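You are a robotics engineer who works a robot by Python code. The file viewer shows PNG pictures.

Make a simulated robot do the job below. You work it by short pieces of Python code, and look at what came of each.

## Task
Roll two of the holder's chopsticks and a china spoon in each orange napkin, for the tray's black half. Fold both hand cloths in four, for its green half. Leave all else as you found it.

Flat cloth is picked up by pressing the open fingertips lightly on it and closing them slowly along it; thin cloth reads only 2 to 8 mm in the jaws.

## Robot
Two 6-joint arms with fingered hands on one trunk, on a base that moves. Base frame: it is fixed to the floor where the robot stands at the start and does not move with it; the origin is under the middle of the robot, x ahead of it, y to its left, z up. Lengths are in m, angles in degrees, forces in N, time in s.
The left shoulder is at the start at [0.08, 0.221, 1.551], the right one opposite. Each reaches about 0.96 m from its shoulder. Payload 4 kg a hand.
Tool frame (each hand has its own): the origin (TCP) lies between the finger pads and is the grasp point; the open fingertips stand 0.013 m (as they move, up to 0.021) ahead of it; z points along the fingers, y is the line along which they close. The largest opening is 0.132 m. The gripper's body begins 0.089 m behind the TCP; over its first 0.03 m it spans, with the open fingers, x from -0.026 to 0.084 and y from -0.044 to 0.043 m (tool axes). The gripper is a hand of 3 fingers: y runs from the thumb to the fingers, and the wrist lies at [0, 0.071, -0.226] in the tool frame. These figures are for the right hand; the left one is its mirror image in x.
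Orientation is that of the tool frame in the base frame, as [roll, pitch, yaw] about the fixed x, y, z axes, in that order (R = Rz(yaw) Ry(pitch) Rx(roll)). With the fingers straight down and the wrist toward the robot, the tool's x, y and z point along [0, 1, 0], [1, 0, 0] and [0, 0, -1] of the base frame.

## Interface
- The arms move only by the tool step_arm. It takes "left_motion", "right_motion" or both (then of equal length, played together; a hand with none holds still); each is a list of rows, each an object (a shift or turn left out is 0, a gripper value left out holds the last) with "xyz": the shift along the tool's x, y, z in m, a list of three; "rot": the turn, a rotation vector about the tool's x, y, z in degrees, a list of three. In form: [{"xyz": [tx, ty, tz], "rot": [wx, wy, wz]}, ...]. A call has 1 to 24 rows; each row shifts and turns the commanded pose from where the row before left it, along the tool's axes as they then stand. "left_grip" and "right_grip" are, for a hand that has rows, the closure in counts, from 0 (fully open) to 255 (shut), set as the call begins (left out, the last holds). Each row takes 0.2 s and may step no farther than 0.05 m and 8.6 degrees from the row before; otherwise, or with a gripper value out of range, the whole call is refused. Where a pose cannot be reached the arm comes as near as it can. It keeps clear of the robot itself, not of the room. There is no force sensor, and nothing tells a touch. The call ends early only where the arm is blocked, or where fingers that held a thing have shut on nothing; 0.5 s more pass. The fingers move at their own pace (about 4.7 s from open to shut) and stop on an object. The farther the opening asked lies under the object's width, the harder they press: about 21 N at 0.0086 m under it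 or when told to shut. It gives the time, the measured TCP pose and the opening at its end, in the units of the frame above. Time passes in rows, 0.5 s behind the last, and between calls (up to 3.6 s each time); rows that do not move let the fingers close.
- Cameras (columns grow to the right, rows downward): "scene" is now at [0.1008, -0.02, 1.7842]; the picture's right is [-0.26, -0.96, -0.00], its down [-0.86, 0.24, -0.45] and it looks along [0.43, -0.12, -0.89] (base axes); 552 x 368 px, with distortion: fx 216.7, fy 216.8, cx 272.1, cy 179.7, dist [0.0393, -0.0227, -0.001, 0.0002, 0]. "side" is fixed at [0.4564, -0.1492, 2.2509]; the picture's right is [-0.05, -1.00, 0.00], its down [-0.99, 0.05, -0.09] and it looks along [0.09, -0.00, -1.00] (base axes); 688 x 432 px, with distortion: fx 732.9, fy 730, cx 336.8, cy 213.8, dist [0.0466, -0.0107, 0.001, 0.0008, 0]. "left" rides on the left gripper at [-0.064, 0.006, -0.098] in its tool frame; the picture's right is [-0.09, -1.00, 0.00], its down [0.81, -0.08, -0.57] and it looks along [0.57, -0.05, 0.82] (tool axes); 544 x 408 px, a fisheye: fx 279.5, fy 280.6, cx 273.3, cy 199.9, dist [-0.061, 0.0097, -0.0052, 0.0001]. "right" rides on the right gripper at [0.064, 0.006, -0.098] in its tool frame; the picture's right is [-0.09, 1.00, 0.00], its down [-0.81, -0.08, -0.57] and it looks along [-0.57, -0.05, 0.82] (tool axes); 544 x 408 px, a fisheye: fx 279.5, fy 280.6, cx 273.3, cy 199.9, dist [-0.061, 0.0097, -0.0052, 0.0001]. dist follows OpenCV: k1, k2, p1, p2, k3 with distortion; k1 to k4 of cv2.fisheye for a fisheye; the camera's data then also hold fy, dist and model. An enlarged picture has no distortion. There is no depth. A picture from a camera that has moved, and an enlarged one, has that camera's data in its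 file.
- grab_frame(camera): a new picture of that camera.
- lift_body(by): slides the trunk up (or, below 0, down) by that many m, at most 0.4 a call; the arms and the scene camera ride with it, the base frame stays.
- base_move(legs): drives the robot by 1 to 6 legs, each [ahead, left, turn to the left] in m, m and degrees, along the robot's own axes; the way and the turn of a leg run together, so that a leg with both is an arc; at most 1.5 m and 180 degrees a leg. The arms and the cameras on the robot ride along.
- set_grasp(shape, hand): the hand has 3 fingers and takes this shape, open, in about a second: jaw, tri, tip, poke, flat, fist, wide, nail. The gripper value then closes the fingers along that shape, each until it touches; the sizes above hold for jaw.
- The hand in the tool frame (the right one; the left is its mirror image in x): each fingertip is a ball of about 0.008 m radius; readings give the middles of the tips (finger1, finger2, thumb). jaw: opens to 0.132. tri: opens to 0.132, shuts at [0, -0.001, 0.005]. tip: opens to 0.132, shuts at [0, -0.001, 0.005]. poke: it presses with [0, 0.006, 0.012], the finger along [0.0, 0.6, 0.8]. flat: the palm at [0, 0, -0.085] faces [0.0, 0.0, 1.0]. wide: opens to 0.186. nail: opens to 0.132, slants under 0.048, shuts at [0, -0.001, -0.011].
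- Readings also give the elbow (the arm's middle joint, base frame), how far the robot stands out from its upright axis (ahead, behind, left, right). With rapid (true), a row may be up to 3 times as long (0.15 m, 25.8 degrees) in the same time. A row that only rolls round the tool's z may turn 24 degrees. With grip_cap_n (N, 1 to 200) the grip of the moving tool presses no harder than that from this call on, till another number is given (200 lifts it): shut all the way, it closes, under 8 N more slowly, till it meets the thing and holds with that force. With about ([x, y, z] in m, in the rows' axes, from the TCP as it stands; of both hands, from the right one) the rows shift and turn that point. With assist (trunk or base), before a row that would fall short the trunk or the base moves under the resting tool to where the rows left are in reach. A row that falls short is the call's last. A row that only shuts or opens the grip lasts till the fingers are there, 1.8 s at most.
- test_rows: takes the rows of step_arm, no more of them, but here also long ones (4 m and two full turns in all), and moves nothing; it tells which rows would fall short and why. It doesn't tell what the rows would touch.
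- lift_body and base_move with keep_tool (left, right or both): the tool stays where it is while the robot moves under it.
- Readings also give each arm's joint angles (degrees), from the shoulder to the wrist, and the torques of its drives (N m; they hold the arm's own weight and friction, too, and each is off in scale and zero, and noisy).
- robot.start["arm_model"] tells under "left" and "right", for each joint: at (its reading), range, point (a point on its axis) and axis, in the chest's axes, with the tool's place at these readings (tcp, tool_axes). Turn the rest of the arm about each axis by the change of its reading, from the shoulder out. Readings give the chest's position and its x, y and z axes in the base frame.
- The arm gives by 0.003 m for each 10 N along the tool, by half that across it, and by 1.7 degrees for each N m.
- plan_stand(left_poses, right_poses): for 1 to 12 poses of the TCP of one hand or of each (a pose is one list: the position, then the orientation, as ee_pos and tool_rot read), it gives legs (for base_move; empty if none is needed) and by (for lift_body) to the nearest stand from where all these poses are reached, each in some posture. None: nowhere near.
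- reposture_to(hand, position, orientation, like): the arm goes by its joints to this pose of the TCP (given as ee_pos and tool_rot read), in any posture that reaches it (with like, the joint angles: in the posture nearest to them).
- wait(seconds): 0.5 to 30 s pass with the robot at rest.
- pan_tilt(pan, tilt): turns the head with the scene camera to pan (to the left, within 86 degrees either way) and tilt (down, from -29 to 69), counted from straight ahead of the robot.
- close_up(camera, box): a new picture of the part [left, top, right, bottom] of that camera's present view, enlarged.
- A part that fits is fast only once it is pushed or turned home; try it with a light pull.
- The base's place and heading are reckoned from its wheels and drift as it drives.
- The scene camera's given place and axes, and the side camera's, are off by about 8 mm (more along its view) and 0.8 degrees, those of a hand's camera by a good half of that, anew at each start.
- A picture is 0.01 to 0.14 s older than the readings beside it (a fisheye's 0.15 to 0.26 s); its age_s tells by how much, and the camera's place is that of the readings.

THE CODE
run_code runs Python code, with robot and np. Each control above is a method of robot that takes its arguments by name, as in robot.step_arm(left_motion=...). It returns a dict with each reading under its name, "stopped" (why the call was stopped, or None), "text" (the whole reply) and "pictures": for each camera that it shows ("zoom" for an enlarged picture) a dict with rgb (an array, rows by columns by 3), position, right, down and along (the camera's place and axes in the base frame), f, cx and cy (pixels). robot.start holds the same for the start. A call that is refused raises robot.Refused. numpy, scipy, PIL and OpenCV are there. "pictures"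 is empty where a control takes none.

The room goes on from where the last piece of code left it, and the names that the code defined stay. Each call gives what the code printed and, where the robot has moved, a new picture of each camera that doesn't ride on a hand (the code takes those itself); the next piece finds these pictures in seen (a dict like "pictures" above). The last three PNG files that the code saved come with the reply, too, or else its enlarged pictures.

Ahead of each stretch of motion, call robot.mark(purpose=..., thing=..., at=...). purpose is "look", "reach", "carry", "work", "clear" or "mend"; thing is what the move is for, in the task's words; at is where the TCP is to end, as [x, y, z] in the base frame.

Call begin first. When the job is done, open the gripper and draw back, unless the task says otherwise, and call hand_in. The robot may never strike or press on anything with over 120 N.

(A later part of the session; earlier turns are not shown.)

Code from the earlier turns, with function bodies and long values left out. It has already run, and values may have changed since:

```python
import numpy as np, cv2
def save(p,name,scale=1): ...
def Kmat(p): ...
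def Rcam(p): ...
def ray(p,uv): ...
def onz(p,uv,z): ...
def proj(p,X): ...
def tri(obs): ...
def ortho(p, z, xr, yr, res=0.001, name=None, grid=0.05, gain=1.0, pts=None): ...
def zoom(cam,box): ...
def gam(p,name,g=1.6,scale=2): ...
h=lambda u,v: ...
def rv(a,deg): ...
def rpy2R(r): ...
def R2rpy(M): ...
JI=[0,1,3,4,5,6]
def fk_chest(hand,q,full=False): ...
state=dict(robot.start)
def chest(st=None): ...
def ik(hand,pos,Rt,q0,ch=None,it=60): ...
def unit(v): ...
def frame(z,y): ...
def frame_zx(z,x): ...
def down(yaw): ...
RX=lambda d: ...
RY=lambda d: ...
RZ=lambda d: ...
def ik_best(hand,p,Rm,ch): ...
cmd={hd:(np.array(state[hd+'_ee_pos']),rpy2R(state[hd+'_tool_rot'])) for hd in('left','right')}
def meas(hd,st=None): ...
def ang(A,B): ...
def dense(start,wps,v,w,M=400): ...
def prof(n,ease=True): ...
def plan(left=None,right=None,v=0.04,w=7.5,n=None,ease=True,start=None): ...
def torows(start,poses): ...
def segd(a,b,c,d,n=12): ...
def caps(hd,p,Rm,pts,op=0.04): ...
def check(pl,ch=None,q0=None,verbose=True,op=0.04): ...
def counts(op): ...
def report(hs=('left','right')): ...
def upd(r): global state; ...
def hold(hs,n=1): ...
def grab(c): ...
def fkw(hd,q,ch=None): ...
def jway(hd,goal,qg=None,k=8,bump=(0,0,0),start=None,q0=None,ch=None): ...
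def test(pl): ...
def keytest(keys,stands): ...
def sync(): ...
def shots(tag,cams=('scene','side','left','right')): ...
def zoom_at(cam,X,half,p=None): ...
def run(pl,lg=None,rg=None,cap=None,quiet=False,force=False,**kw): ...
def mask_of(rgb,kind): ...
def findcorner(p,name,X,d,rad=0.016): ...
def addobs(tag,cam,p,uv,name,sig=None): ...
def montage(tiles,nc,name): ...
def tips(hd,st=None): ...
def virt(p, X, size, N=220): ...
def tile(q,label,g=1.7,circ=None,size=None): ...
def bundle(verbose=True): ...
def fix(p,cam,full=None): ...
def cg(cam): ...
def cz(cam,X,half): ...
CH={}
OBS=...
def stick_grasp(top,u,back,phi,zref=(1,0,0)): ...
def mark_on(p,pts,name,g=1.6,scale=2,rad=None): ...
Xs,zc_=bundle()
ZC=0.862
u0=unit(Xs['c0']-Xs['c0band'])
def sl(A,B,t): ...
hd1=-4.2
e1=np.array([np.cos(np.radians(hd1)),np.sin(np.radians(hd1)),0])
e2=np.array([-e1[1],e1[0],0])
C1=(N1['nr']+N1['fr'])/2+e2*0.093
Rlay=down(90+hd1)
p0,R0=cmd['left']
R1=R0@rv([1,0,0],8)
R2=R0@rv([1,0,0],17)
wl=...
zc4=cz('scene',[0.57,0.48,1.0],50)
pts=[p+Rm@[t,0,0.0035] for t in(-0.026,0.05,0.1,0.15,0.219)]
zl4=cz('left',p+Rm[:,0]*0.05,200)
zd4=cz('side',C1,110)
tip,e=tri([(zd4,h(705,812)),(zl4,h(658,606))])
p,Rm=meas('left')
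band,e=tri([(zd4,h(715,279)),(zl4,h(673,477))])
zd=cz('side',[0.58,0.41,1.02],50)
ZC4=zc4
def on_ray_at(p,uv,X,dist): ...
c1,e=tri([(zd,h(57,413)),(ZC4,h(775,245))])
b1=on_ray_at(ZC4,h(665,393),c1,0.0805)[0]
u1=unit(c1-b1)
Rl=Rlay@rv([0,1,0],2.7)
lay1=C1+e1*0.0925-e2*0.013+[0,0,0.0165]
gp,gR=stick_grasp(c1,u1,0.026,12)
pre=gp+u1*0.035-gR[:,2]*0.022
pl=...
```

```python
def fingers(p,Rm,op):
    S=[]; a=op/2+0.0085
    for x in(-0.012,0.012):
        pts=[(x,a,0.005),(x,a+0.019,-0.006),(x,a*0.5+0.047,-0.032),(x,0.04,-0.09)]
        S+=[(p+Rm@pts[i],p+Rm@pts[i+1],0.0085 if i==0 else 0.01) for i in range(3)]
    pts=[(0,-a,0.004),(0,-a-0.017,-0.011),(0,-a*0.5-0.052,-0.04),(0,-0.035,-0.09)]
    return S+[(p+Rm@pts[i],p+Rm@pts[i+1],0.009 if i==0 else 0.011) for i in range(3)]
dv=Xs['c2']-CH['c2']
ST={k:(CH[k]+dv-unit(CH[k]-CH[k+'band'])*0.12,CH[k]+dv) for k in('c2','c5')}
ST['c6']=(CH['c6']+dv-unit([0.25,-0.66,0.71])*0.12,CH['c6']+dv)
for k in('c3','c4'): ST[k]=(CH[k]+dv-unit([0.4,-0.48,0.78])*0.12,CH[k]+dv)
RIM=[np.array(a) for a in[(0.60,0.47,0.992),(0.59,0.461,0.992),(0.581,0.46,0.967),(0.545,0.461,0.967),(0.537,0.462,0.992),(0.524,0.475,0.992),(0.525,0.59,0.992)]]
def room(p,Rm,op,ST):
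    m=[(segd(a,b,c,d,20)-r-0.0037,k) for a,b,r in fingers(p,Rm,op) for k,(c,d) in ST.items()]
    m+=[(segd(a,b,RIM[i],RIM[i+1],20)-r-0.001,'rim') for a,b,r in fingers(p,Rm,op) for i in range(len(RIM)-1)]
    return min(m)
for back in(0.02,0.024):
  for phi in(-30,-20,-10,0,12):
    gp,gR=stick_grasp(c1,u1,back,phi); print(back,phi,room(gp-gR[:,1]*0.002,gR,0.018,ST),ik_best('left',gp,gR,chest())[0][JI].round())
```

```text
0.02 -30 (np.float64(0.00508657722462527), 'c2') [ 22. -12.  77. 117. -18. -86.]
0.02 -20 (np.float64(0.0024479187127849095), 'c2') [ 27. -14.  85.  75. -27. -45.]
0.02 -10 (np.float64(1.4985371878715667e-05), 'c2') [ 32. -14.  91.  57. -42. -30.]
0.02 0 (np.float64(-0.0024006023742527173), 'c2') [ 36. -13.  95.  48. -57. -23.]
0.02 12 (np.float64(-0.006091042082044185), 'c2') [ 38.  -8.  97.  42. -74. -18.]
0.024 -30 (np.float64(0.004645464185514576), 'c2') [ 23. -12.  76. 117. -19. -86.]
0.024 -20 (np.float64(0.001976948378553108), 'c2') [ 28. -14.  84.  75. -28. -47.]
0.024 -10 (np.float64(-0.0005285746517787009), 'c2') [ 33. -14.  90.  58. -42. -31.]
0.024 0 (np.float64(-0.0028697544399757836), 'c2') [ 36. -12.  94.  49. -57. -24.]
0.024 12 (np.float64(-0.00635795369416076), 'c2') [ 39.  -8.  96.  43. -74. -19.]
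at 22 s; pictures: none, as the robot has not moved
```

```python
gp,gR=stick_grasp(c1,u1,0.023,-20); gp=gp-gR[:,1]*0.002; pre=gp+u1*0.028-gR[:,2]*0.018
robot.mark(purpose='reach',thing='second chopstick',at=gp.round(3).tolist())
pl=plan(left=[(lay1+[0,0.003,0.04],Rl),([0.60,0.16,0.99],sl(Rl,gR,0.33)),([0.565,0.30,1.02],sl(Rl,gR,0.78)),(pre,gR)],v=0.04,w=7.5)
check(pl,op=0.02); print(min(room(p,Rm,0.02,ST) for p,Rm in pl['left']))
run(pl,lg=counts(0.018))
zl=cz('left',gp,130); mark_on(zl,[c1,b1,ST['c2'][1],ST['c5'][1],ST['c6'][1]]+list(tips('left')),'a.png')
```

```text
left 17 rows; ik err 0.0000 0.0 qmin [-15. -22.  47.   3. -84. -40.] qmax [ 22.  30. 111.  71. -22.  96.] end [ 22. -18.  90.  71. -23. -40.] dq 29.0
   near: {'c1': (0.02, 'fing', 16), 'c2': (0.033, 'fing', 16), 'c5': (0.039, 'fing', 16)}
(np.float64(0.022791252973452192), 'c2')
left at [0.5642 0.3918 1.0083] err mm [-0.8  0.4  0. ] deg 0.22 open 0.017 q [ 23. -18.  90.  71. -24. -40.] tau [-0.25  2.7   9.86  0.3   0.29  0.03]
t 25.9 chest [0.0437, 0.0286, 1.5466] stopped None
at 26 s; pictures: scene, side, a.png
```

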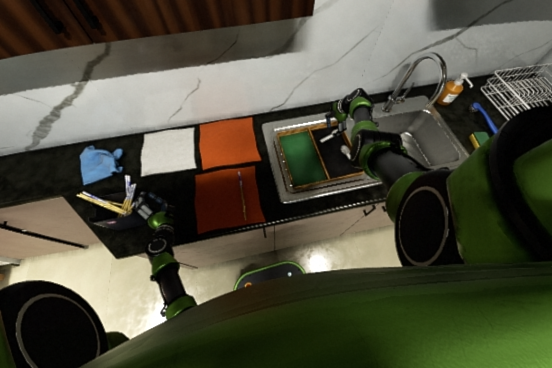

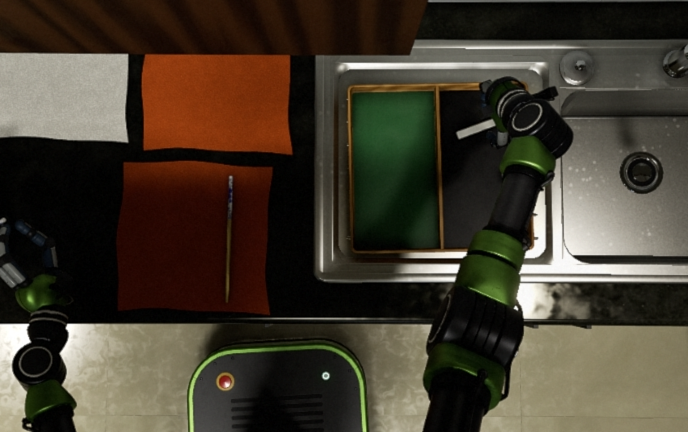

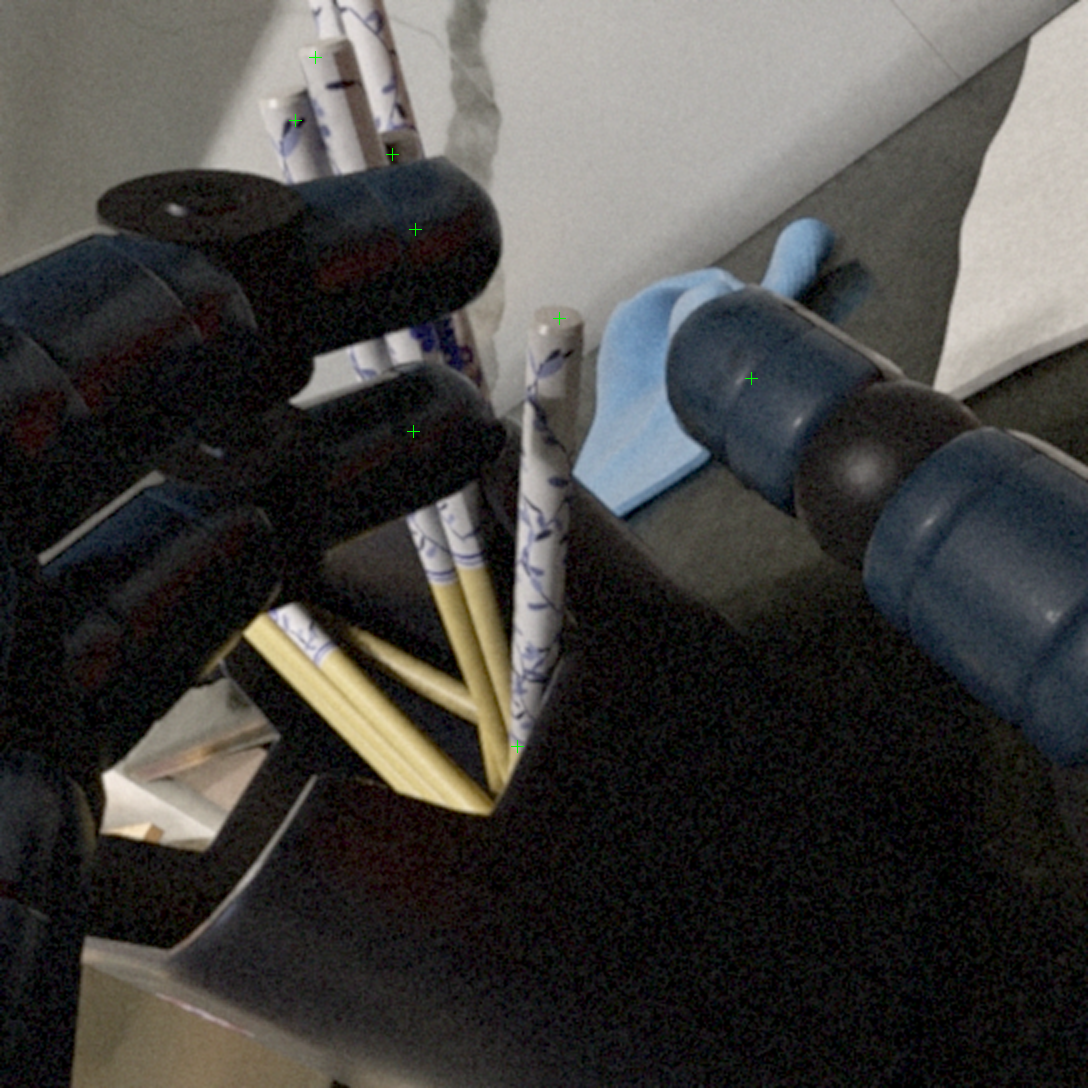

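```python
gp=gp+gR[:,1]*0.0008
run(plan(left=[(gp+u1*0.007-gR[:,2]*0.003,gR),(gp,gR)],v=0.011))
run(hold(['left']),lg=255,cap=10)
mark_on(cz('left',gp,130),list(tips('left')),'a.png')
p0,R0=cmd['left']; lay2=C1+e1*0.095+e2*0.013+[0,0,0.0185]
R1=R0@rv([1,0,0],20); R2=R0@rv([1,0,0],42)
wl=[(p0+u1*0.045,R0),(p0+u1*0.125,R1),(p0+u1*0.215,R2),([0.64,0.16,1.085],sl(R2,Rl,0.4)),(lay2+[0,0.01,0.08],sl(R2,Rl,0.93)),(lay2+[0,0,0.035],Rl)]
pl=plan(left=wl,v=0.026,w=7.5); check(pl,op=0.005); test(pl)
for p,Rm in pl['left']: print((p+Rm[:,0]*0.215).round(3),end=' ')
```

```text
left at [0.5737 0.4197 0.9944] err mm [-0.6 -0.7 -0.4] deg 0.22 open 0.017 q [ 28. -15.  85.  75. -28. -46.] tau [-0.89  3.13  9.07  0.55  0.24 -0.13]
t 27.9 chest [0.0438, 0.0286, 1.5466] stopped None
left at [0.5742 0.4202 0.9944] err mm [-0.1 -0.2 -0.4] deg 0.22 open 0.0028 q [ 28. -14.  84.  76. -28. -46.] tau [-0.66  1.93  8.75  0.37  0.09  0.04]
t 29.0 chest [0.0436, 0.0285, 1.5466] stopped None
left 23 rows; ik err 0.0000 0.0 qmin [-12. -17.  52.  26. -96. -43.] qmax [ 25.  28. 118.  73. -23.  93.] end [-12.  28.  52.  41. -80.  92.] dq 16.0
   near: {'holder': (0.043, 'fing', 0), 'c1': (0.001, 'fing', 0), 'c2': (0.015, 'fing', 0), 'c5': (0.021, 'fing', 0), 'c3': (0.044, 'fing', 0)}
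every row is in reach
left fingertips at the last pose, as now bent (base frame): [[0.646, 0.078, 0.91], [0.622, 0.079, 0.912], [0.633, 0.059, 0.912]]
[0.524 0.578 0.875] [0.53  0.561 0.888] [0.536 0.542 0.902] [0.542 0.523 0.917] [0.548 0.503 0.932] [0.554 0.484 0.947] [0.56  0.467 0.964] [0.566 0.45  0.981] [0.572 0.429 0.993] [0.562 0.402 0.994] [0.543 0.37  0.991] [0.524 0.336 0.987] [0.506 0.302 0.984] [0.488 0.271 0.982] [0.47  0.24  0.979] [0.455 0.209 0.975] [0.442 0.181 0.969] [0.432 0.155 0.963] [0.425 0.13  0.958] [0.42  0.107 0.954] [0.419 0.095 0.941] [0.419 0.088 0.93 ] [0.419 0.085 0.926]
at 29 s; pictures: scene, side, a.png
```

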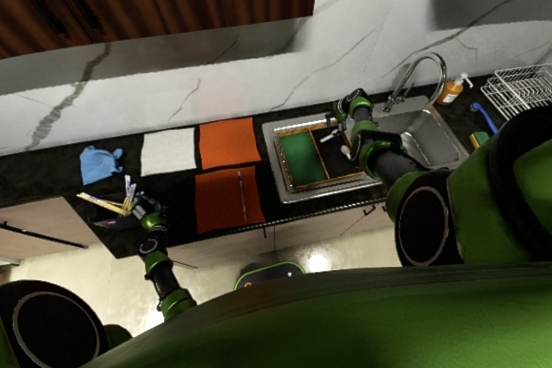

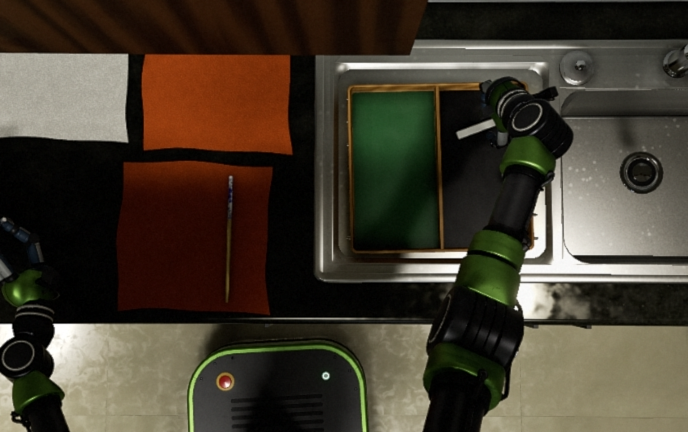

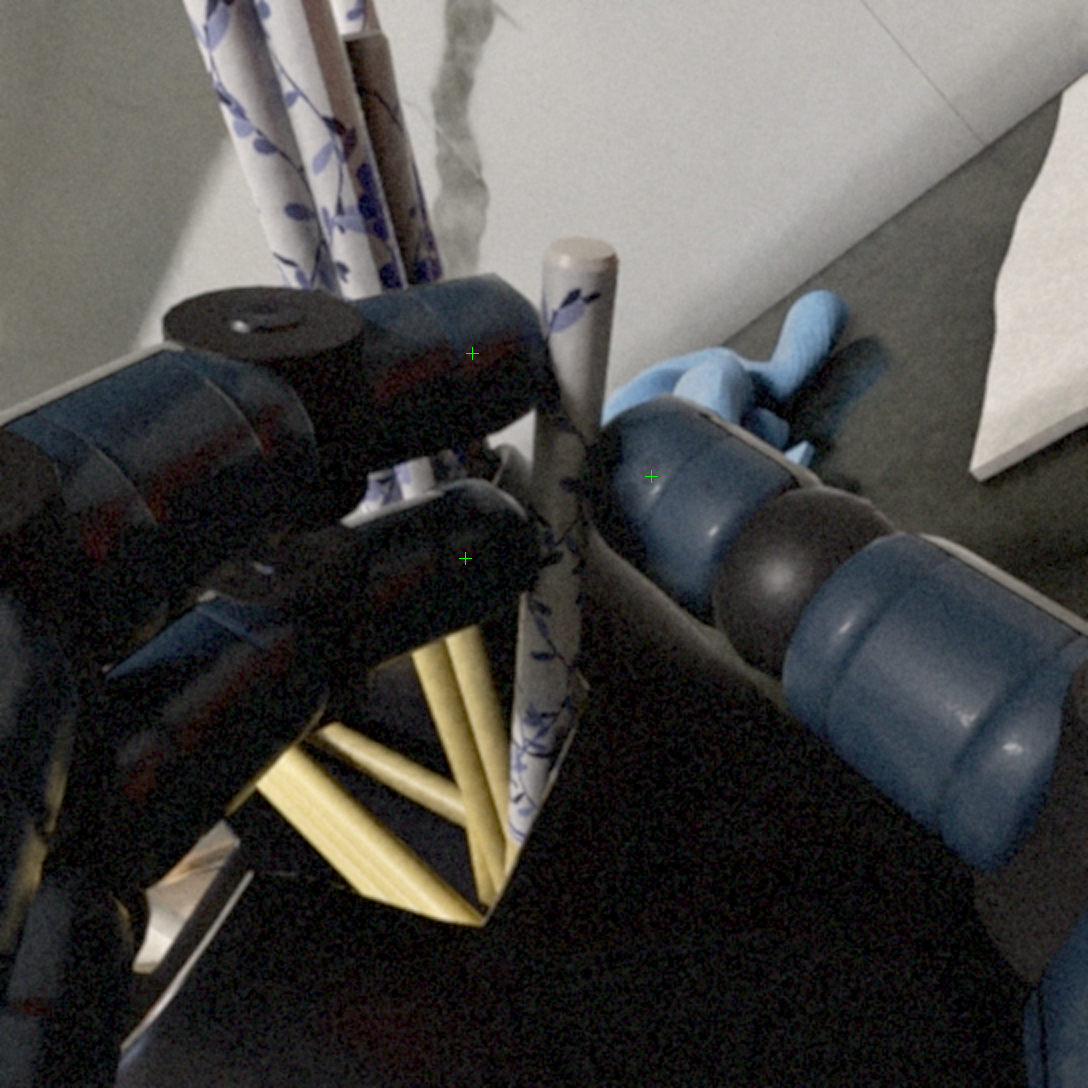

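```python
zl=cz('left',gp,130); zs=cz('scene',gp,46); zd=cz('side',gp,58); p,Rm=meas('left')
gam(zs,'a.png',2); gam(zd,'b.png',2)
d=ray(zl,h(581,252))[0]; dl=Rm.T@d; ol=Rm.T@(zl['position']-p)
for zz in(-0.002,0.002,0.005,0.008): print(ol+dl*(zz-ol[2])/dl[2])
print(Rm.T@(c1-p),state['left_fingertips'])
```

```text
[-0.02474829  0.00042894 -0.002     ]
[-0.02356307  0.0002295   0.002     ]
[-2.26741534e-02  7.99233680e-05  5.00000000e-03]
[-2.17852386e-02 -6.96538636e-05  8.00000000e-03]
[-0.02311265  0.00159498  0.00368429] [[-0.0118, 0.0096, 0.0056], [0.0122, 0.0093, 0.0052], [-0.0007, -0.0096, 0.0041]]
at 29 s; pictures: a.png, b.png
```

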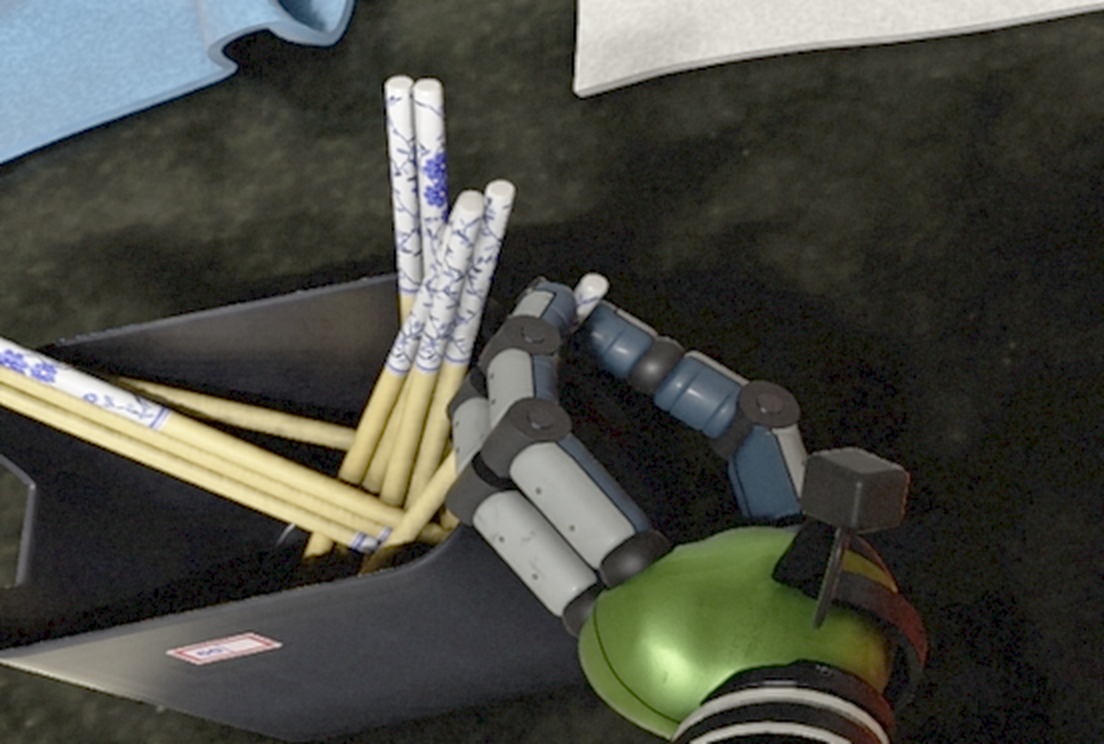

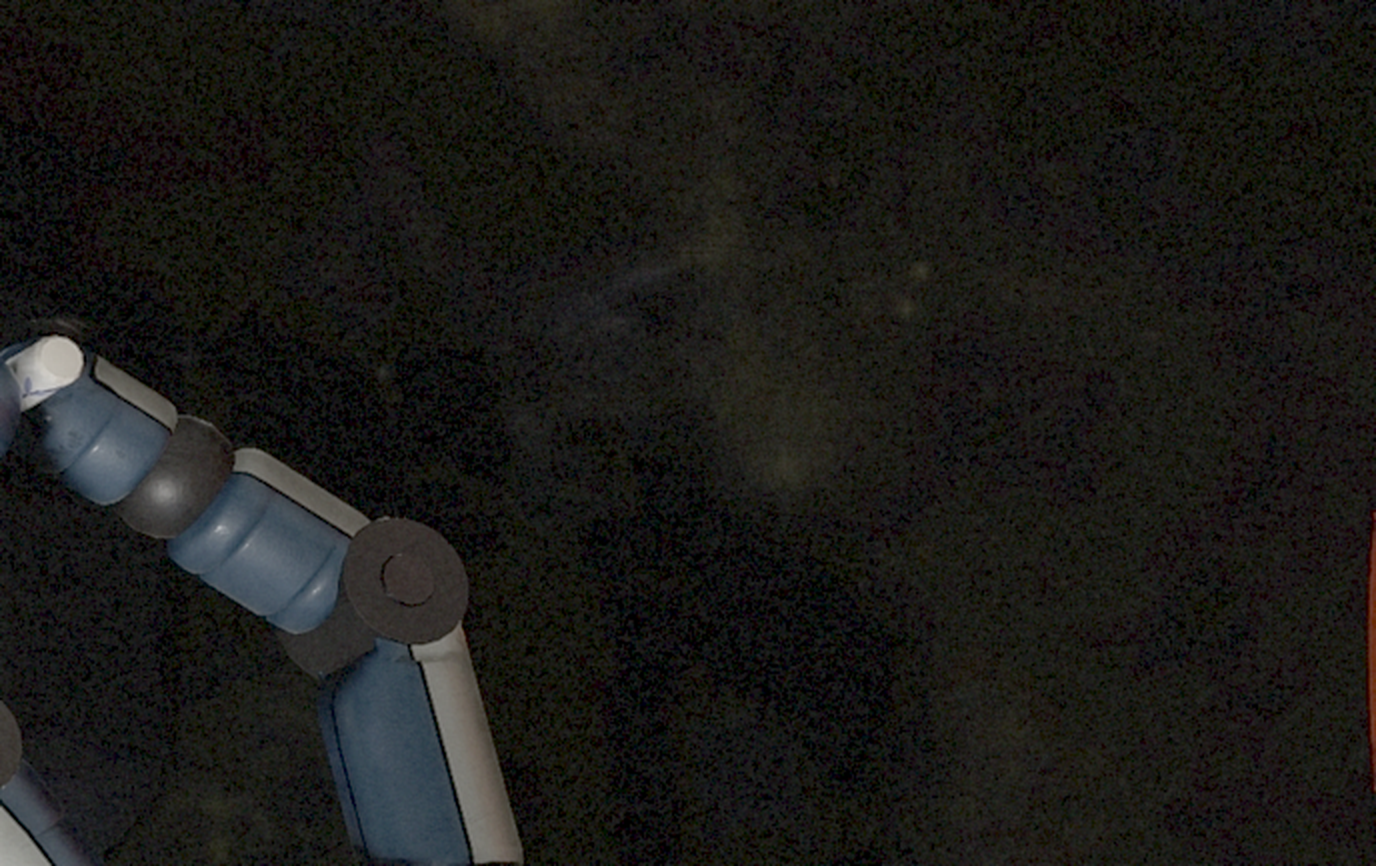

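```python
robot.mark(purpose='carry',thing='second chopstick to the near napkin',at=lay2.round(3).tolist())
run(pl)
p,Rm=meas('left'); pts=[p+Rm@[t,0,0.0035] for t in(-0.023,0.057,0.215)]
zc4=cz('scene',[0.57,0.48,1.0],50); gam(zc4,'a.png',1.8)
zl4=cz('left',p+Rm[:,0]*0.05,200); mark_on(zl4,pts,'b.png')
zd4=cz('side',C1,130); mark_on(zd4,pts,'c.png')
```

```text
left at [0.6334 0.0689 0.9164] err mm [ 0.  -0.8  0.9] deg 0.22 open 0.0019 q [-12.  27.  55.  41. -81.  92.] tau [-1.19 16.7   8.5   0.52  0.24 -0.02]
t 35.1 chest [0.0453, 0.0279, 1.5466] stopped None
at 35 s; pictures: scene, side, a.png, b.png, c.png
```

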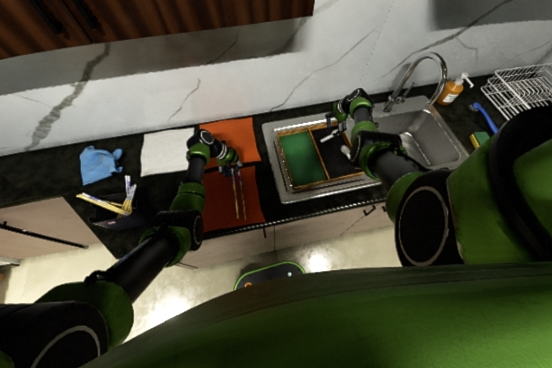

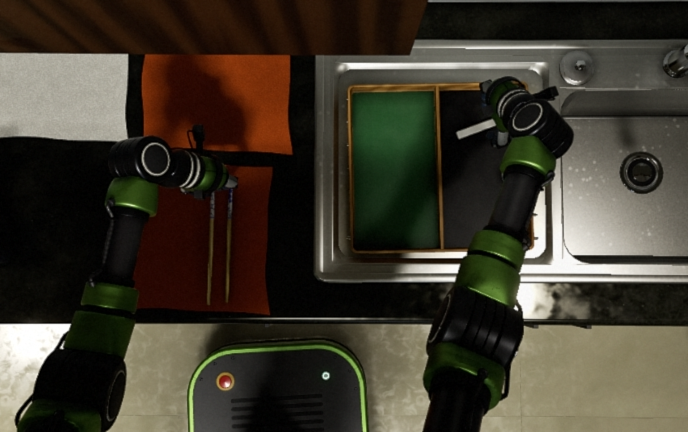

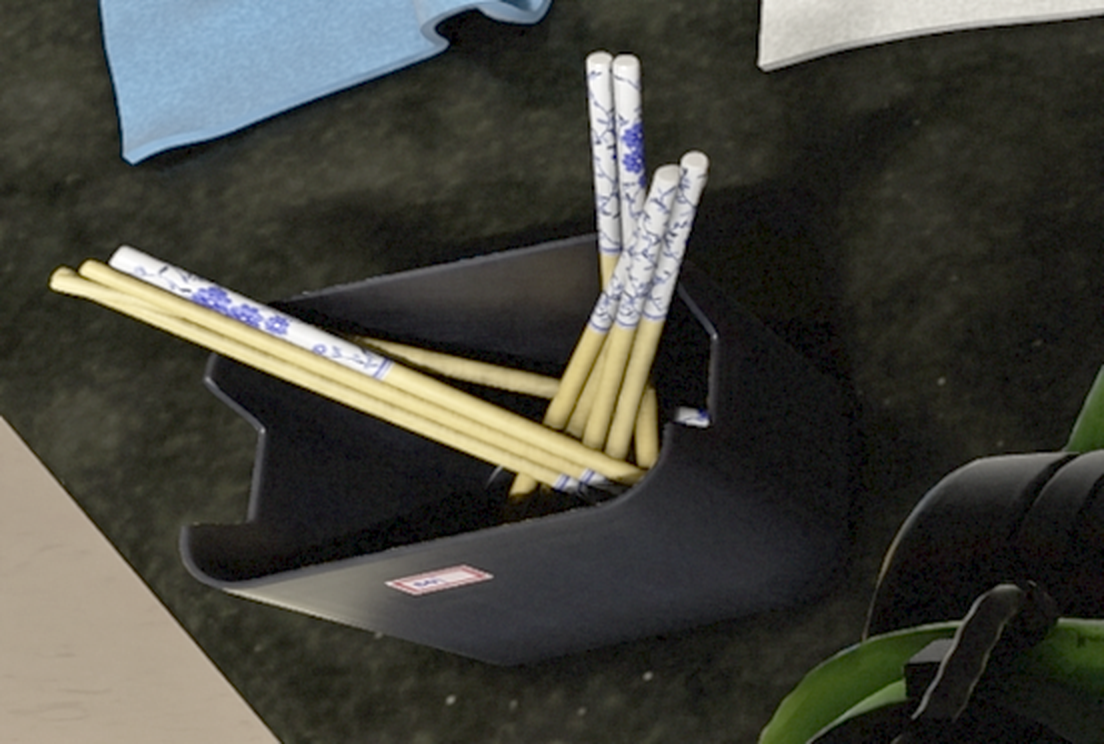

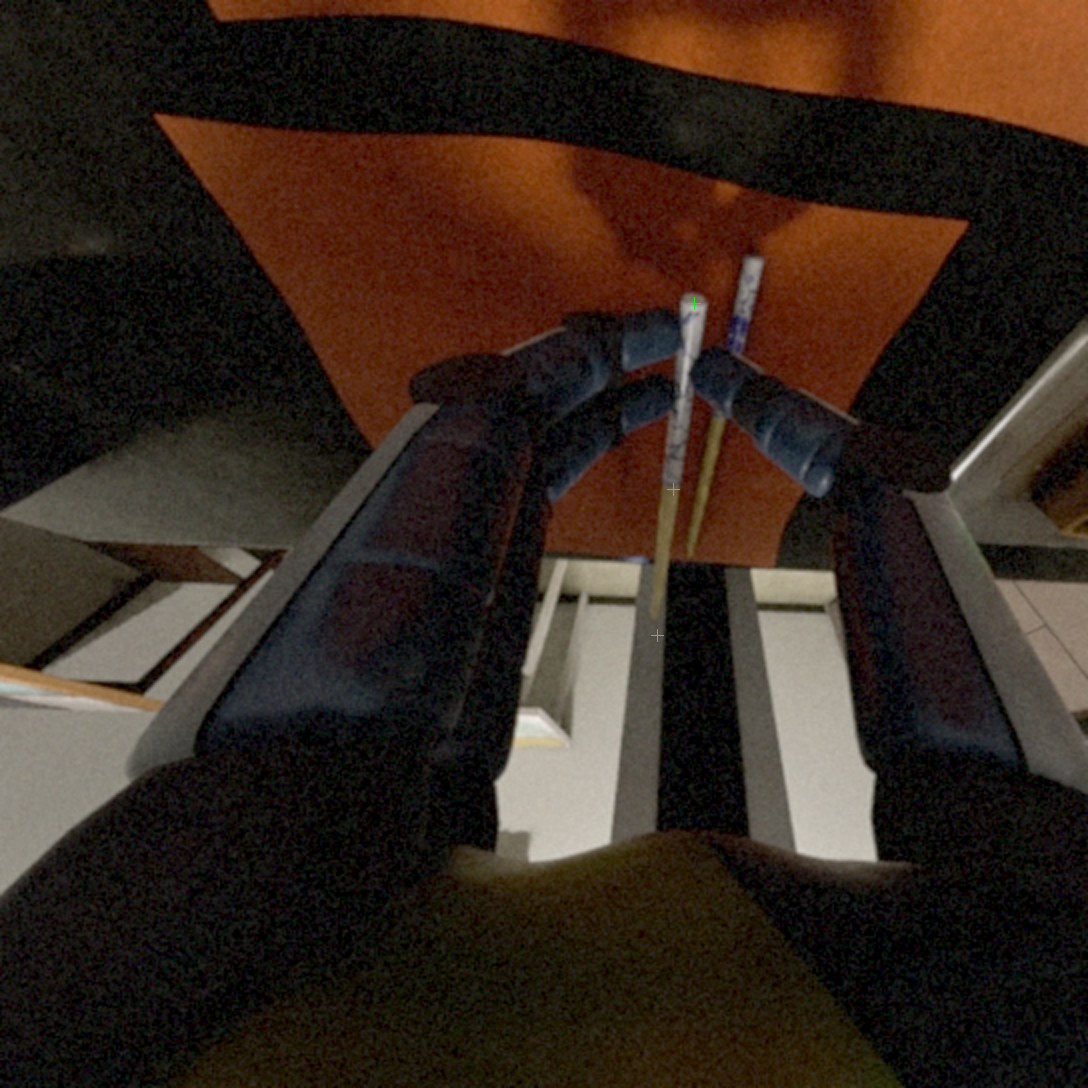

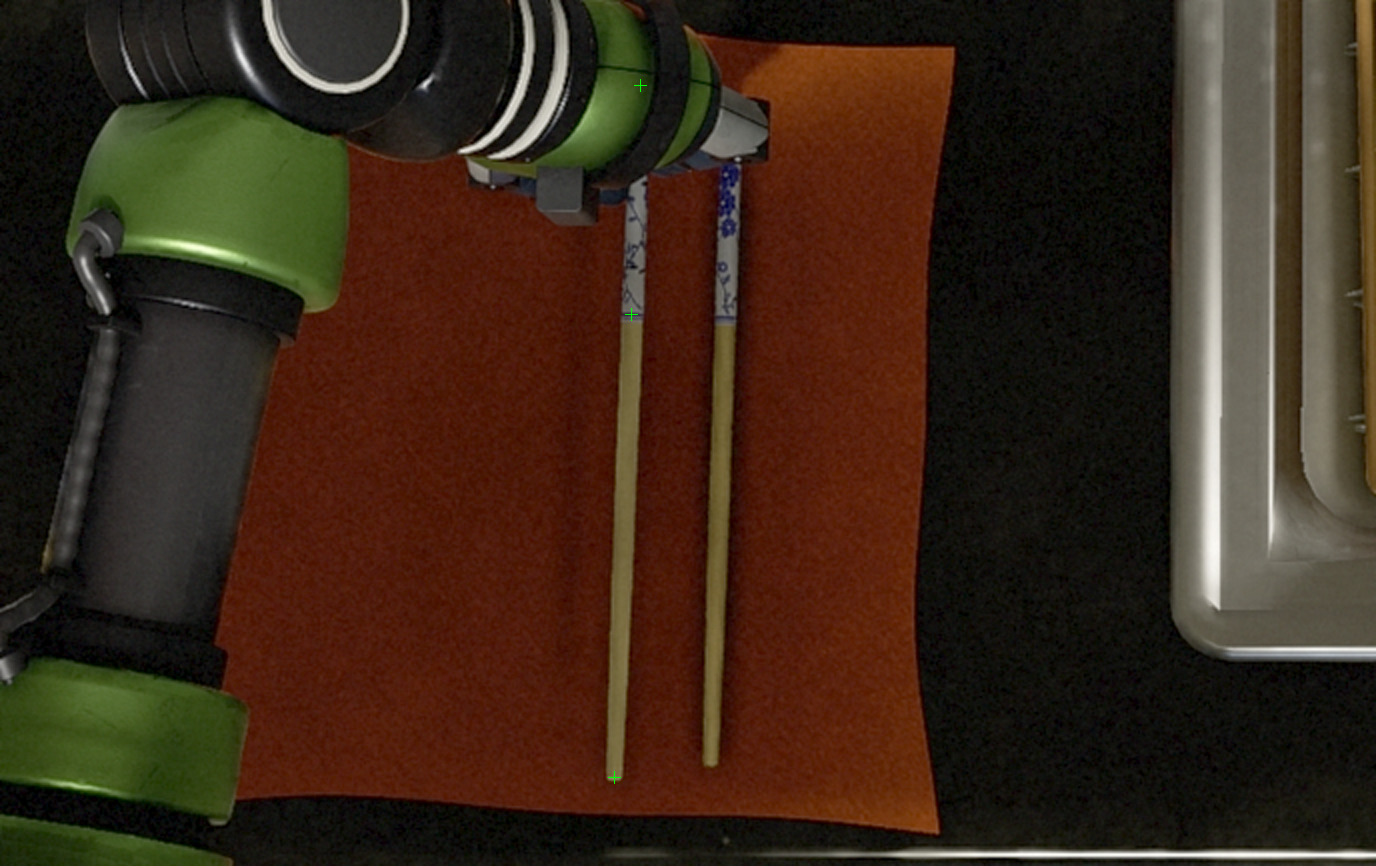

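```python
OBS.pop('c1')
s1t=onz(zd4,h(710,766),ZC+0.005); s1b=onz(zd4,h(725,323),ZC+0.0055); print(s1t,s1b,[(x-C1)@e2 for x in(s1t,s1b)])
lay2=C1+e1*0.096+e2*0.012+[0,0,0.0185]; Rl2=Rlay@rv([0,1,0],0.7)
run(plan(left=[(lay2,Rl2)],v=0.009))
run(hold(['left']),lg=counts(0.017))
park=np.array([0.50,0.235,0.95])
robot.mark(purpose='clear',thing='left hand off the chopsticks',at=park.tolist())
pl=plan(left=[(lay2+[0,0.002,0.035],Rl2),([0.58,0.15,0.95],Rlay),(park,Rlay)],v=0.035); check(pl,op=0.03)
run(pl,lg=counts(0.02))
robot.mark(purpose='reach',thing='china spoon',at=[0.727,-0.445,0.881])
upd(robot.lift_body(by=-0.08,keep_tool='both')); report(); print(state['text'][-420:])
```

```text
[0.41917857 0.05937102 0.867     ] [0.57570295 0.04742054 0.8675    ] [np.float64(-0.013018655532938059), np.float64(-0.013473472518479513)]
left at [0.635  0.068  0.8812] err mm [ 0.7 -0.7  0.7] deg 0.30 open 0.0019 q [-12.  28.  47.  42. -74.  86.] tau [-0.84 15.12  8.11  0.68  0.25  0.11]
t 36.4 chest [0.0455, 0.0278, 1.5466] stopped None
left at [0.6347 0.0684 0.8811] err mm [ 0.4 -0.3  0.6] deg 0.30 open 0.0155 q [-12.  28.  47.  42. -74.  86.] tau [-0.94 15.94  8.54  0.53  0.11  0.08]
t 37.5 chest [0.0453, 0.0278, 1.5466] stopped None
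left 10 rows; ik err 0.0000 0.0 qmin [ -12.    1.   50.   40. -103.   85.] qmax [  8.  28.  96.  41. -76.  93.] end [   8.    1.   96.   40. -103.   85.] dq 9.0
   near: {}
left at [0.5006 0.2347 0.9505] err mm [ 0.6 -0.3  0.5] deg 0.22 open 0.0186 q [   8.    1.   97.   40. -103.   85.] tau [-0.3   7.65  8.14  0.5   0.06  0.07]
t 40.2 chest [0.0445, 0.0284, 1.5466] stopped None
left at [0.5004 0.2349 0.9509] err mm [ 0.4 -0.1  0.9] deg 0.22 open 0.0186 q [   8.    2.  108.   43. -113.   94.] tau [-0.6   8.84  8.89  0.73  0.13  0.18]
right at [ 0.7236 -0.4446  0.9367] err mm [ 0.3 -0.1  0.2] deg 0.41 open 0.0363 q [ 27.  37.  56.  30. -64. 129.] tau [-1.51 29.95 11.64  0.34 -0.14  0.08]
t 42.0 chest [0.0441, 0.0286, 1.4665] stopped None
, 0.0, 55.5, 29.5, -64.1, 129.4]
right_joint torques: [-1.51, 29.95, -0.79, 11.64, 0.34, -0.14, 0.08]
right_elbow: [0.347, -0.307, 1.189]
trunk travel left (down, up): [-0.719, 0.121]
robot x, y, heading: [0.0386, 0.0311, -0.2]
stands out: [0.75, 0.29, 0.34, 0.56]
chest position: [0.0441, 0.0286, 1.4665]
chest axes: [[1.0, -0.0012, -0.0027], [0.0012, 1.0, 0.0006], [0.0027, -0.0006, 1.0]]
head pan, tilt: [-15.3, 63.1]
at 42 s; pictures: scene, side
```

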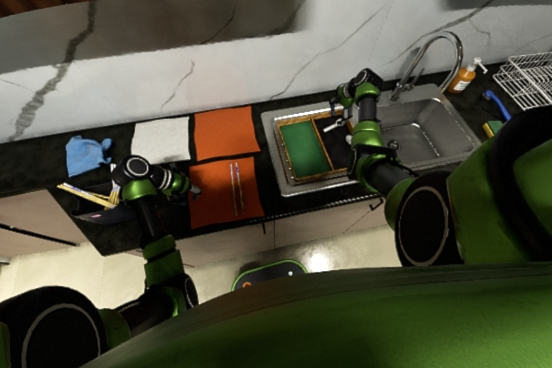

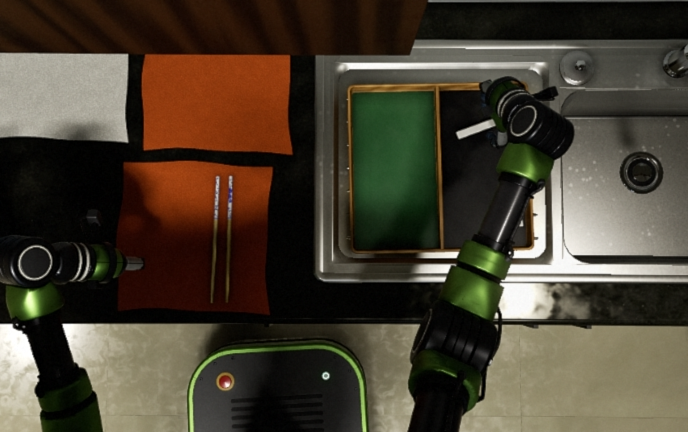

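```python
us=unit((Xs['n1']-Xs['s1'])*[1,1,0]); sp1=Xs['n1']-us*0.023; sp1[2]=0.8815; Rs1=down(-162.6)
pl=plan(right=[(sp1+[0,0,0.02],Rs1),(sp1,Rs1)],v=0.012); check(pl)
run(pl,rg=counts(0.030))
mark_on(cz('right',sp1,130),list(tips('right')),'a.png',g=1.2)
run(hold(['right']),rg=255,cap=10)
mark_on(cz('right',sp1,130),list(tips('right')),'b.png',g=1.2); print(state['right_fingertips'])
```

```text
right 7 rows; ik err 0.0000 0.0 qmin [ 27.  38.  38.  30. -63. 121.] qmax [ 27.  41.  52.  34. -53. 128.] end [ 27.  41.  38.  34. -53. 121.] dq 3.0
   near: {}
right at [ 0.7262 -0.442   0.8814] err mm [ 0.2 -0.3 -0.1] deg 0.41 open 0.0295 q [ 27.  40.  40.  33. -54. 122.] tau [-1.730e+00  3.097e+01  1.018e+01  5.000e-01  0.000e+00  3.000e-02]
t 43.8 chest [0.0443, 0.0285, 1.4666] stopped None
right at [ 0.7262 -0.4421  0.8813] err mm [ 0.2 -0.4 -0.2] deg 0.47 open 0.0109 q [ 27.  40.  41.  33. -54. 122.] tau [-1.470e+00  3.098e+01  1.087e+01  3.900e-01 -4.000e-02  1.000e-02]
t 45.3 chest [0.0442, 0.0285, 1.4666] stopped None
[[0.012, 0.0142, 0.0058], [-0.0118, 0.0122, 0.0055], [0.0003, -0.0131, 0.0029]]
at 45 s; pictures: scene, side, a.png, b.png
```

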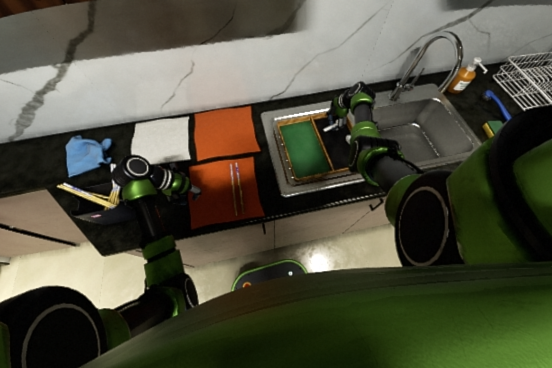

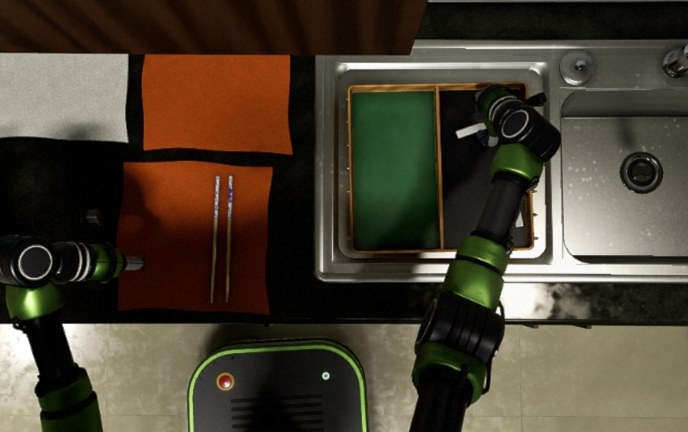

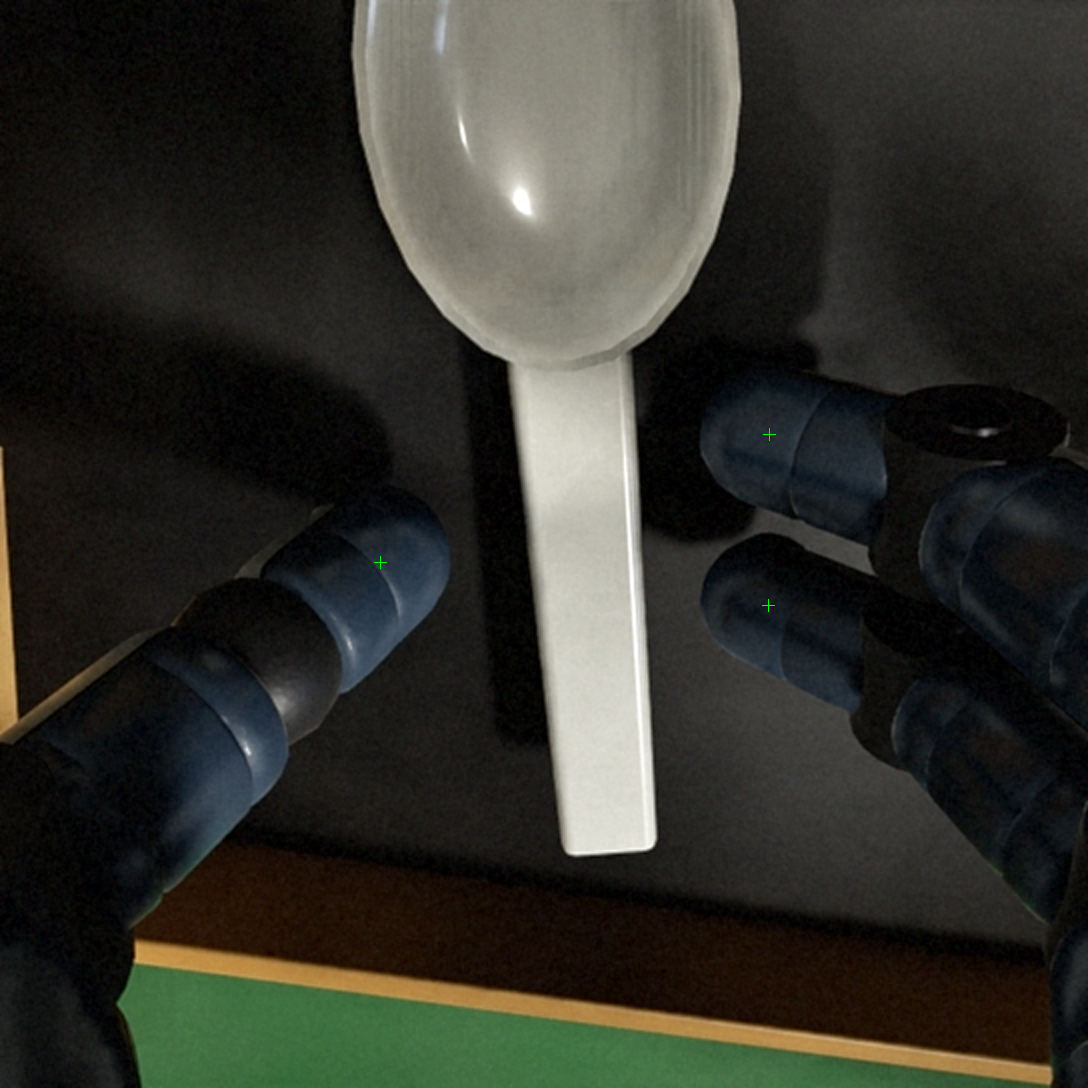

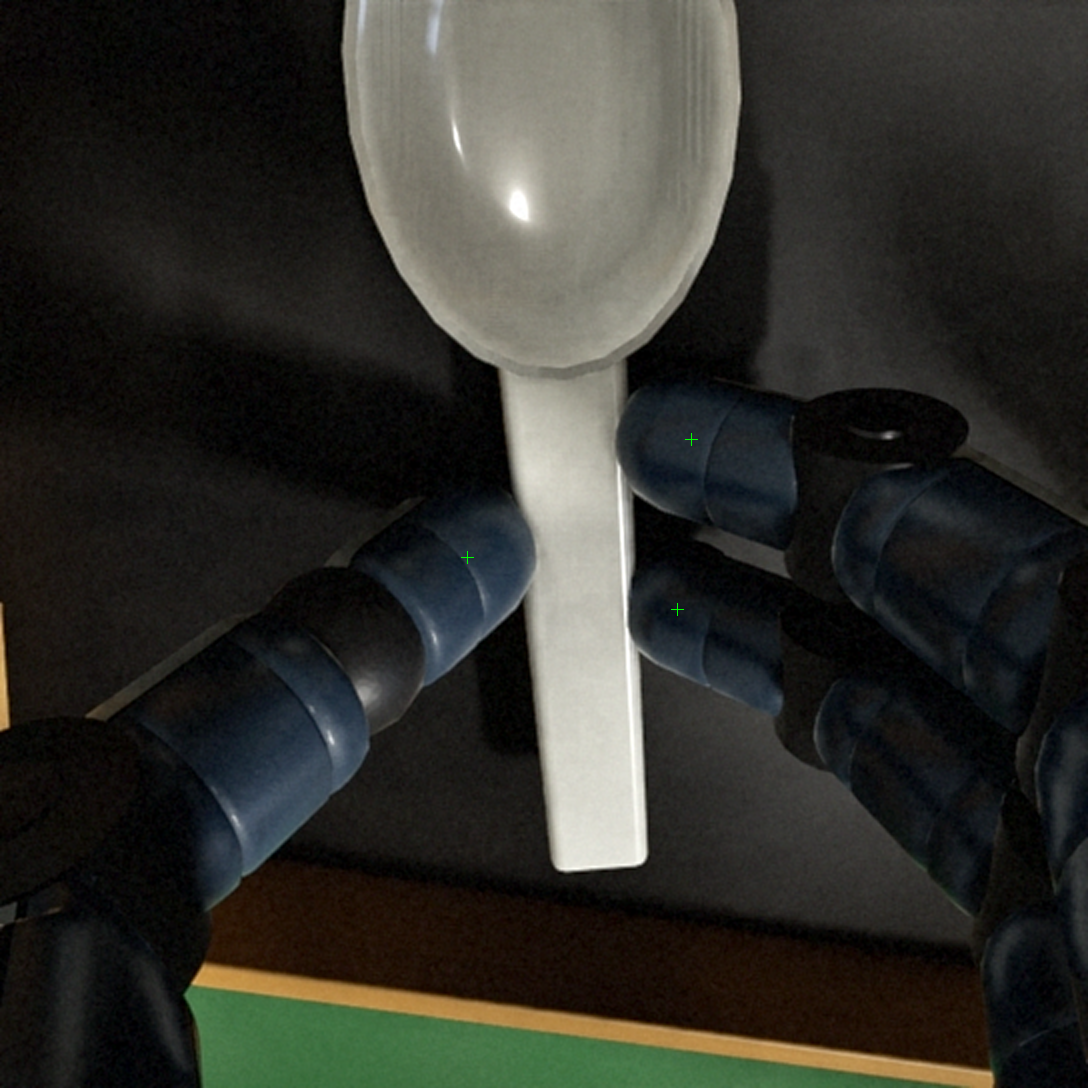

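```python
Rr=down(-90+hd1); spl=C1+[0,0,0.0245]
robot.mark(purpose='carry',thing='china spoon to the near napkin',at=spl.round(3).tolist())
pl=plan(right=[(sp1+[0,0.002,0.035],Rs1),([0.68,-0.35,0.965],sl(Rs1,Rr,0.25)),([0.56,-0.02,0.955],sl(Rs1,Rr,0.93)),(spl+[0,0,0.022],Rr)],v=0.035)
pl2=dict(pl); pl2['left']=[cmd['left']]*len(pl['right']); check(pl2,op=0.012)
run(pl)
p,Rm=meas('right'); pts=[p+Rm@[t,0,0.002] for t in(-0.053,0.023,0.076)]
mark_on(cz('right',p,170),pts,'a.png'); zd=cz('side',C1,130); mark_on(zd,pts+[C1],'b.png')
```

```text
right 20 rows; ik err 0.0000 0.0 qmin [-24.  10.  43.  31. -91. 119.] qmax [ 27.  40.  99.  36. -56. 126.] end [-24.  11.  90.  35. -81. 119.] dq 10.0
   near: {}
left 20 rows; ik err 0.0000 0.0 qmin [   8.    3.  107.   43. -113.   94.] qmax [   8.    3.  107.   43. -113.   94.] end [   8.    3.  107.   43. -113.   94.] dq 0.0
   near: {}
   arm-arm 0.082 ('thumb', 'palm', 19)
right at [0.5372 0.063  0.9058] err mm [-0.5 -0.7 -2.7] deg 0.33 open 0.0102 q [-24.  11.  90.  35. -81. 119.] tau [-1.06 18.7  11.03  0.62 -0.09 -0.02]
t 50.6 chest [0.0433, 0.0303, 1.4666] stopped None
at 51 s; pictures: scene, side, a.png, b.png
```

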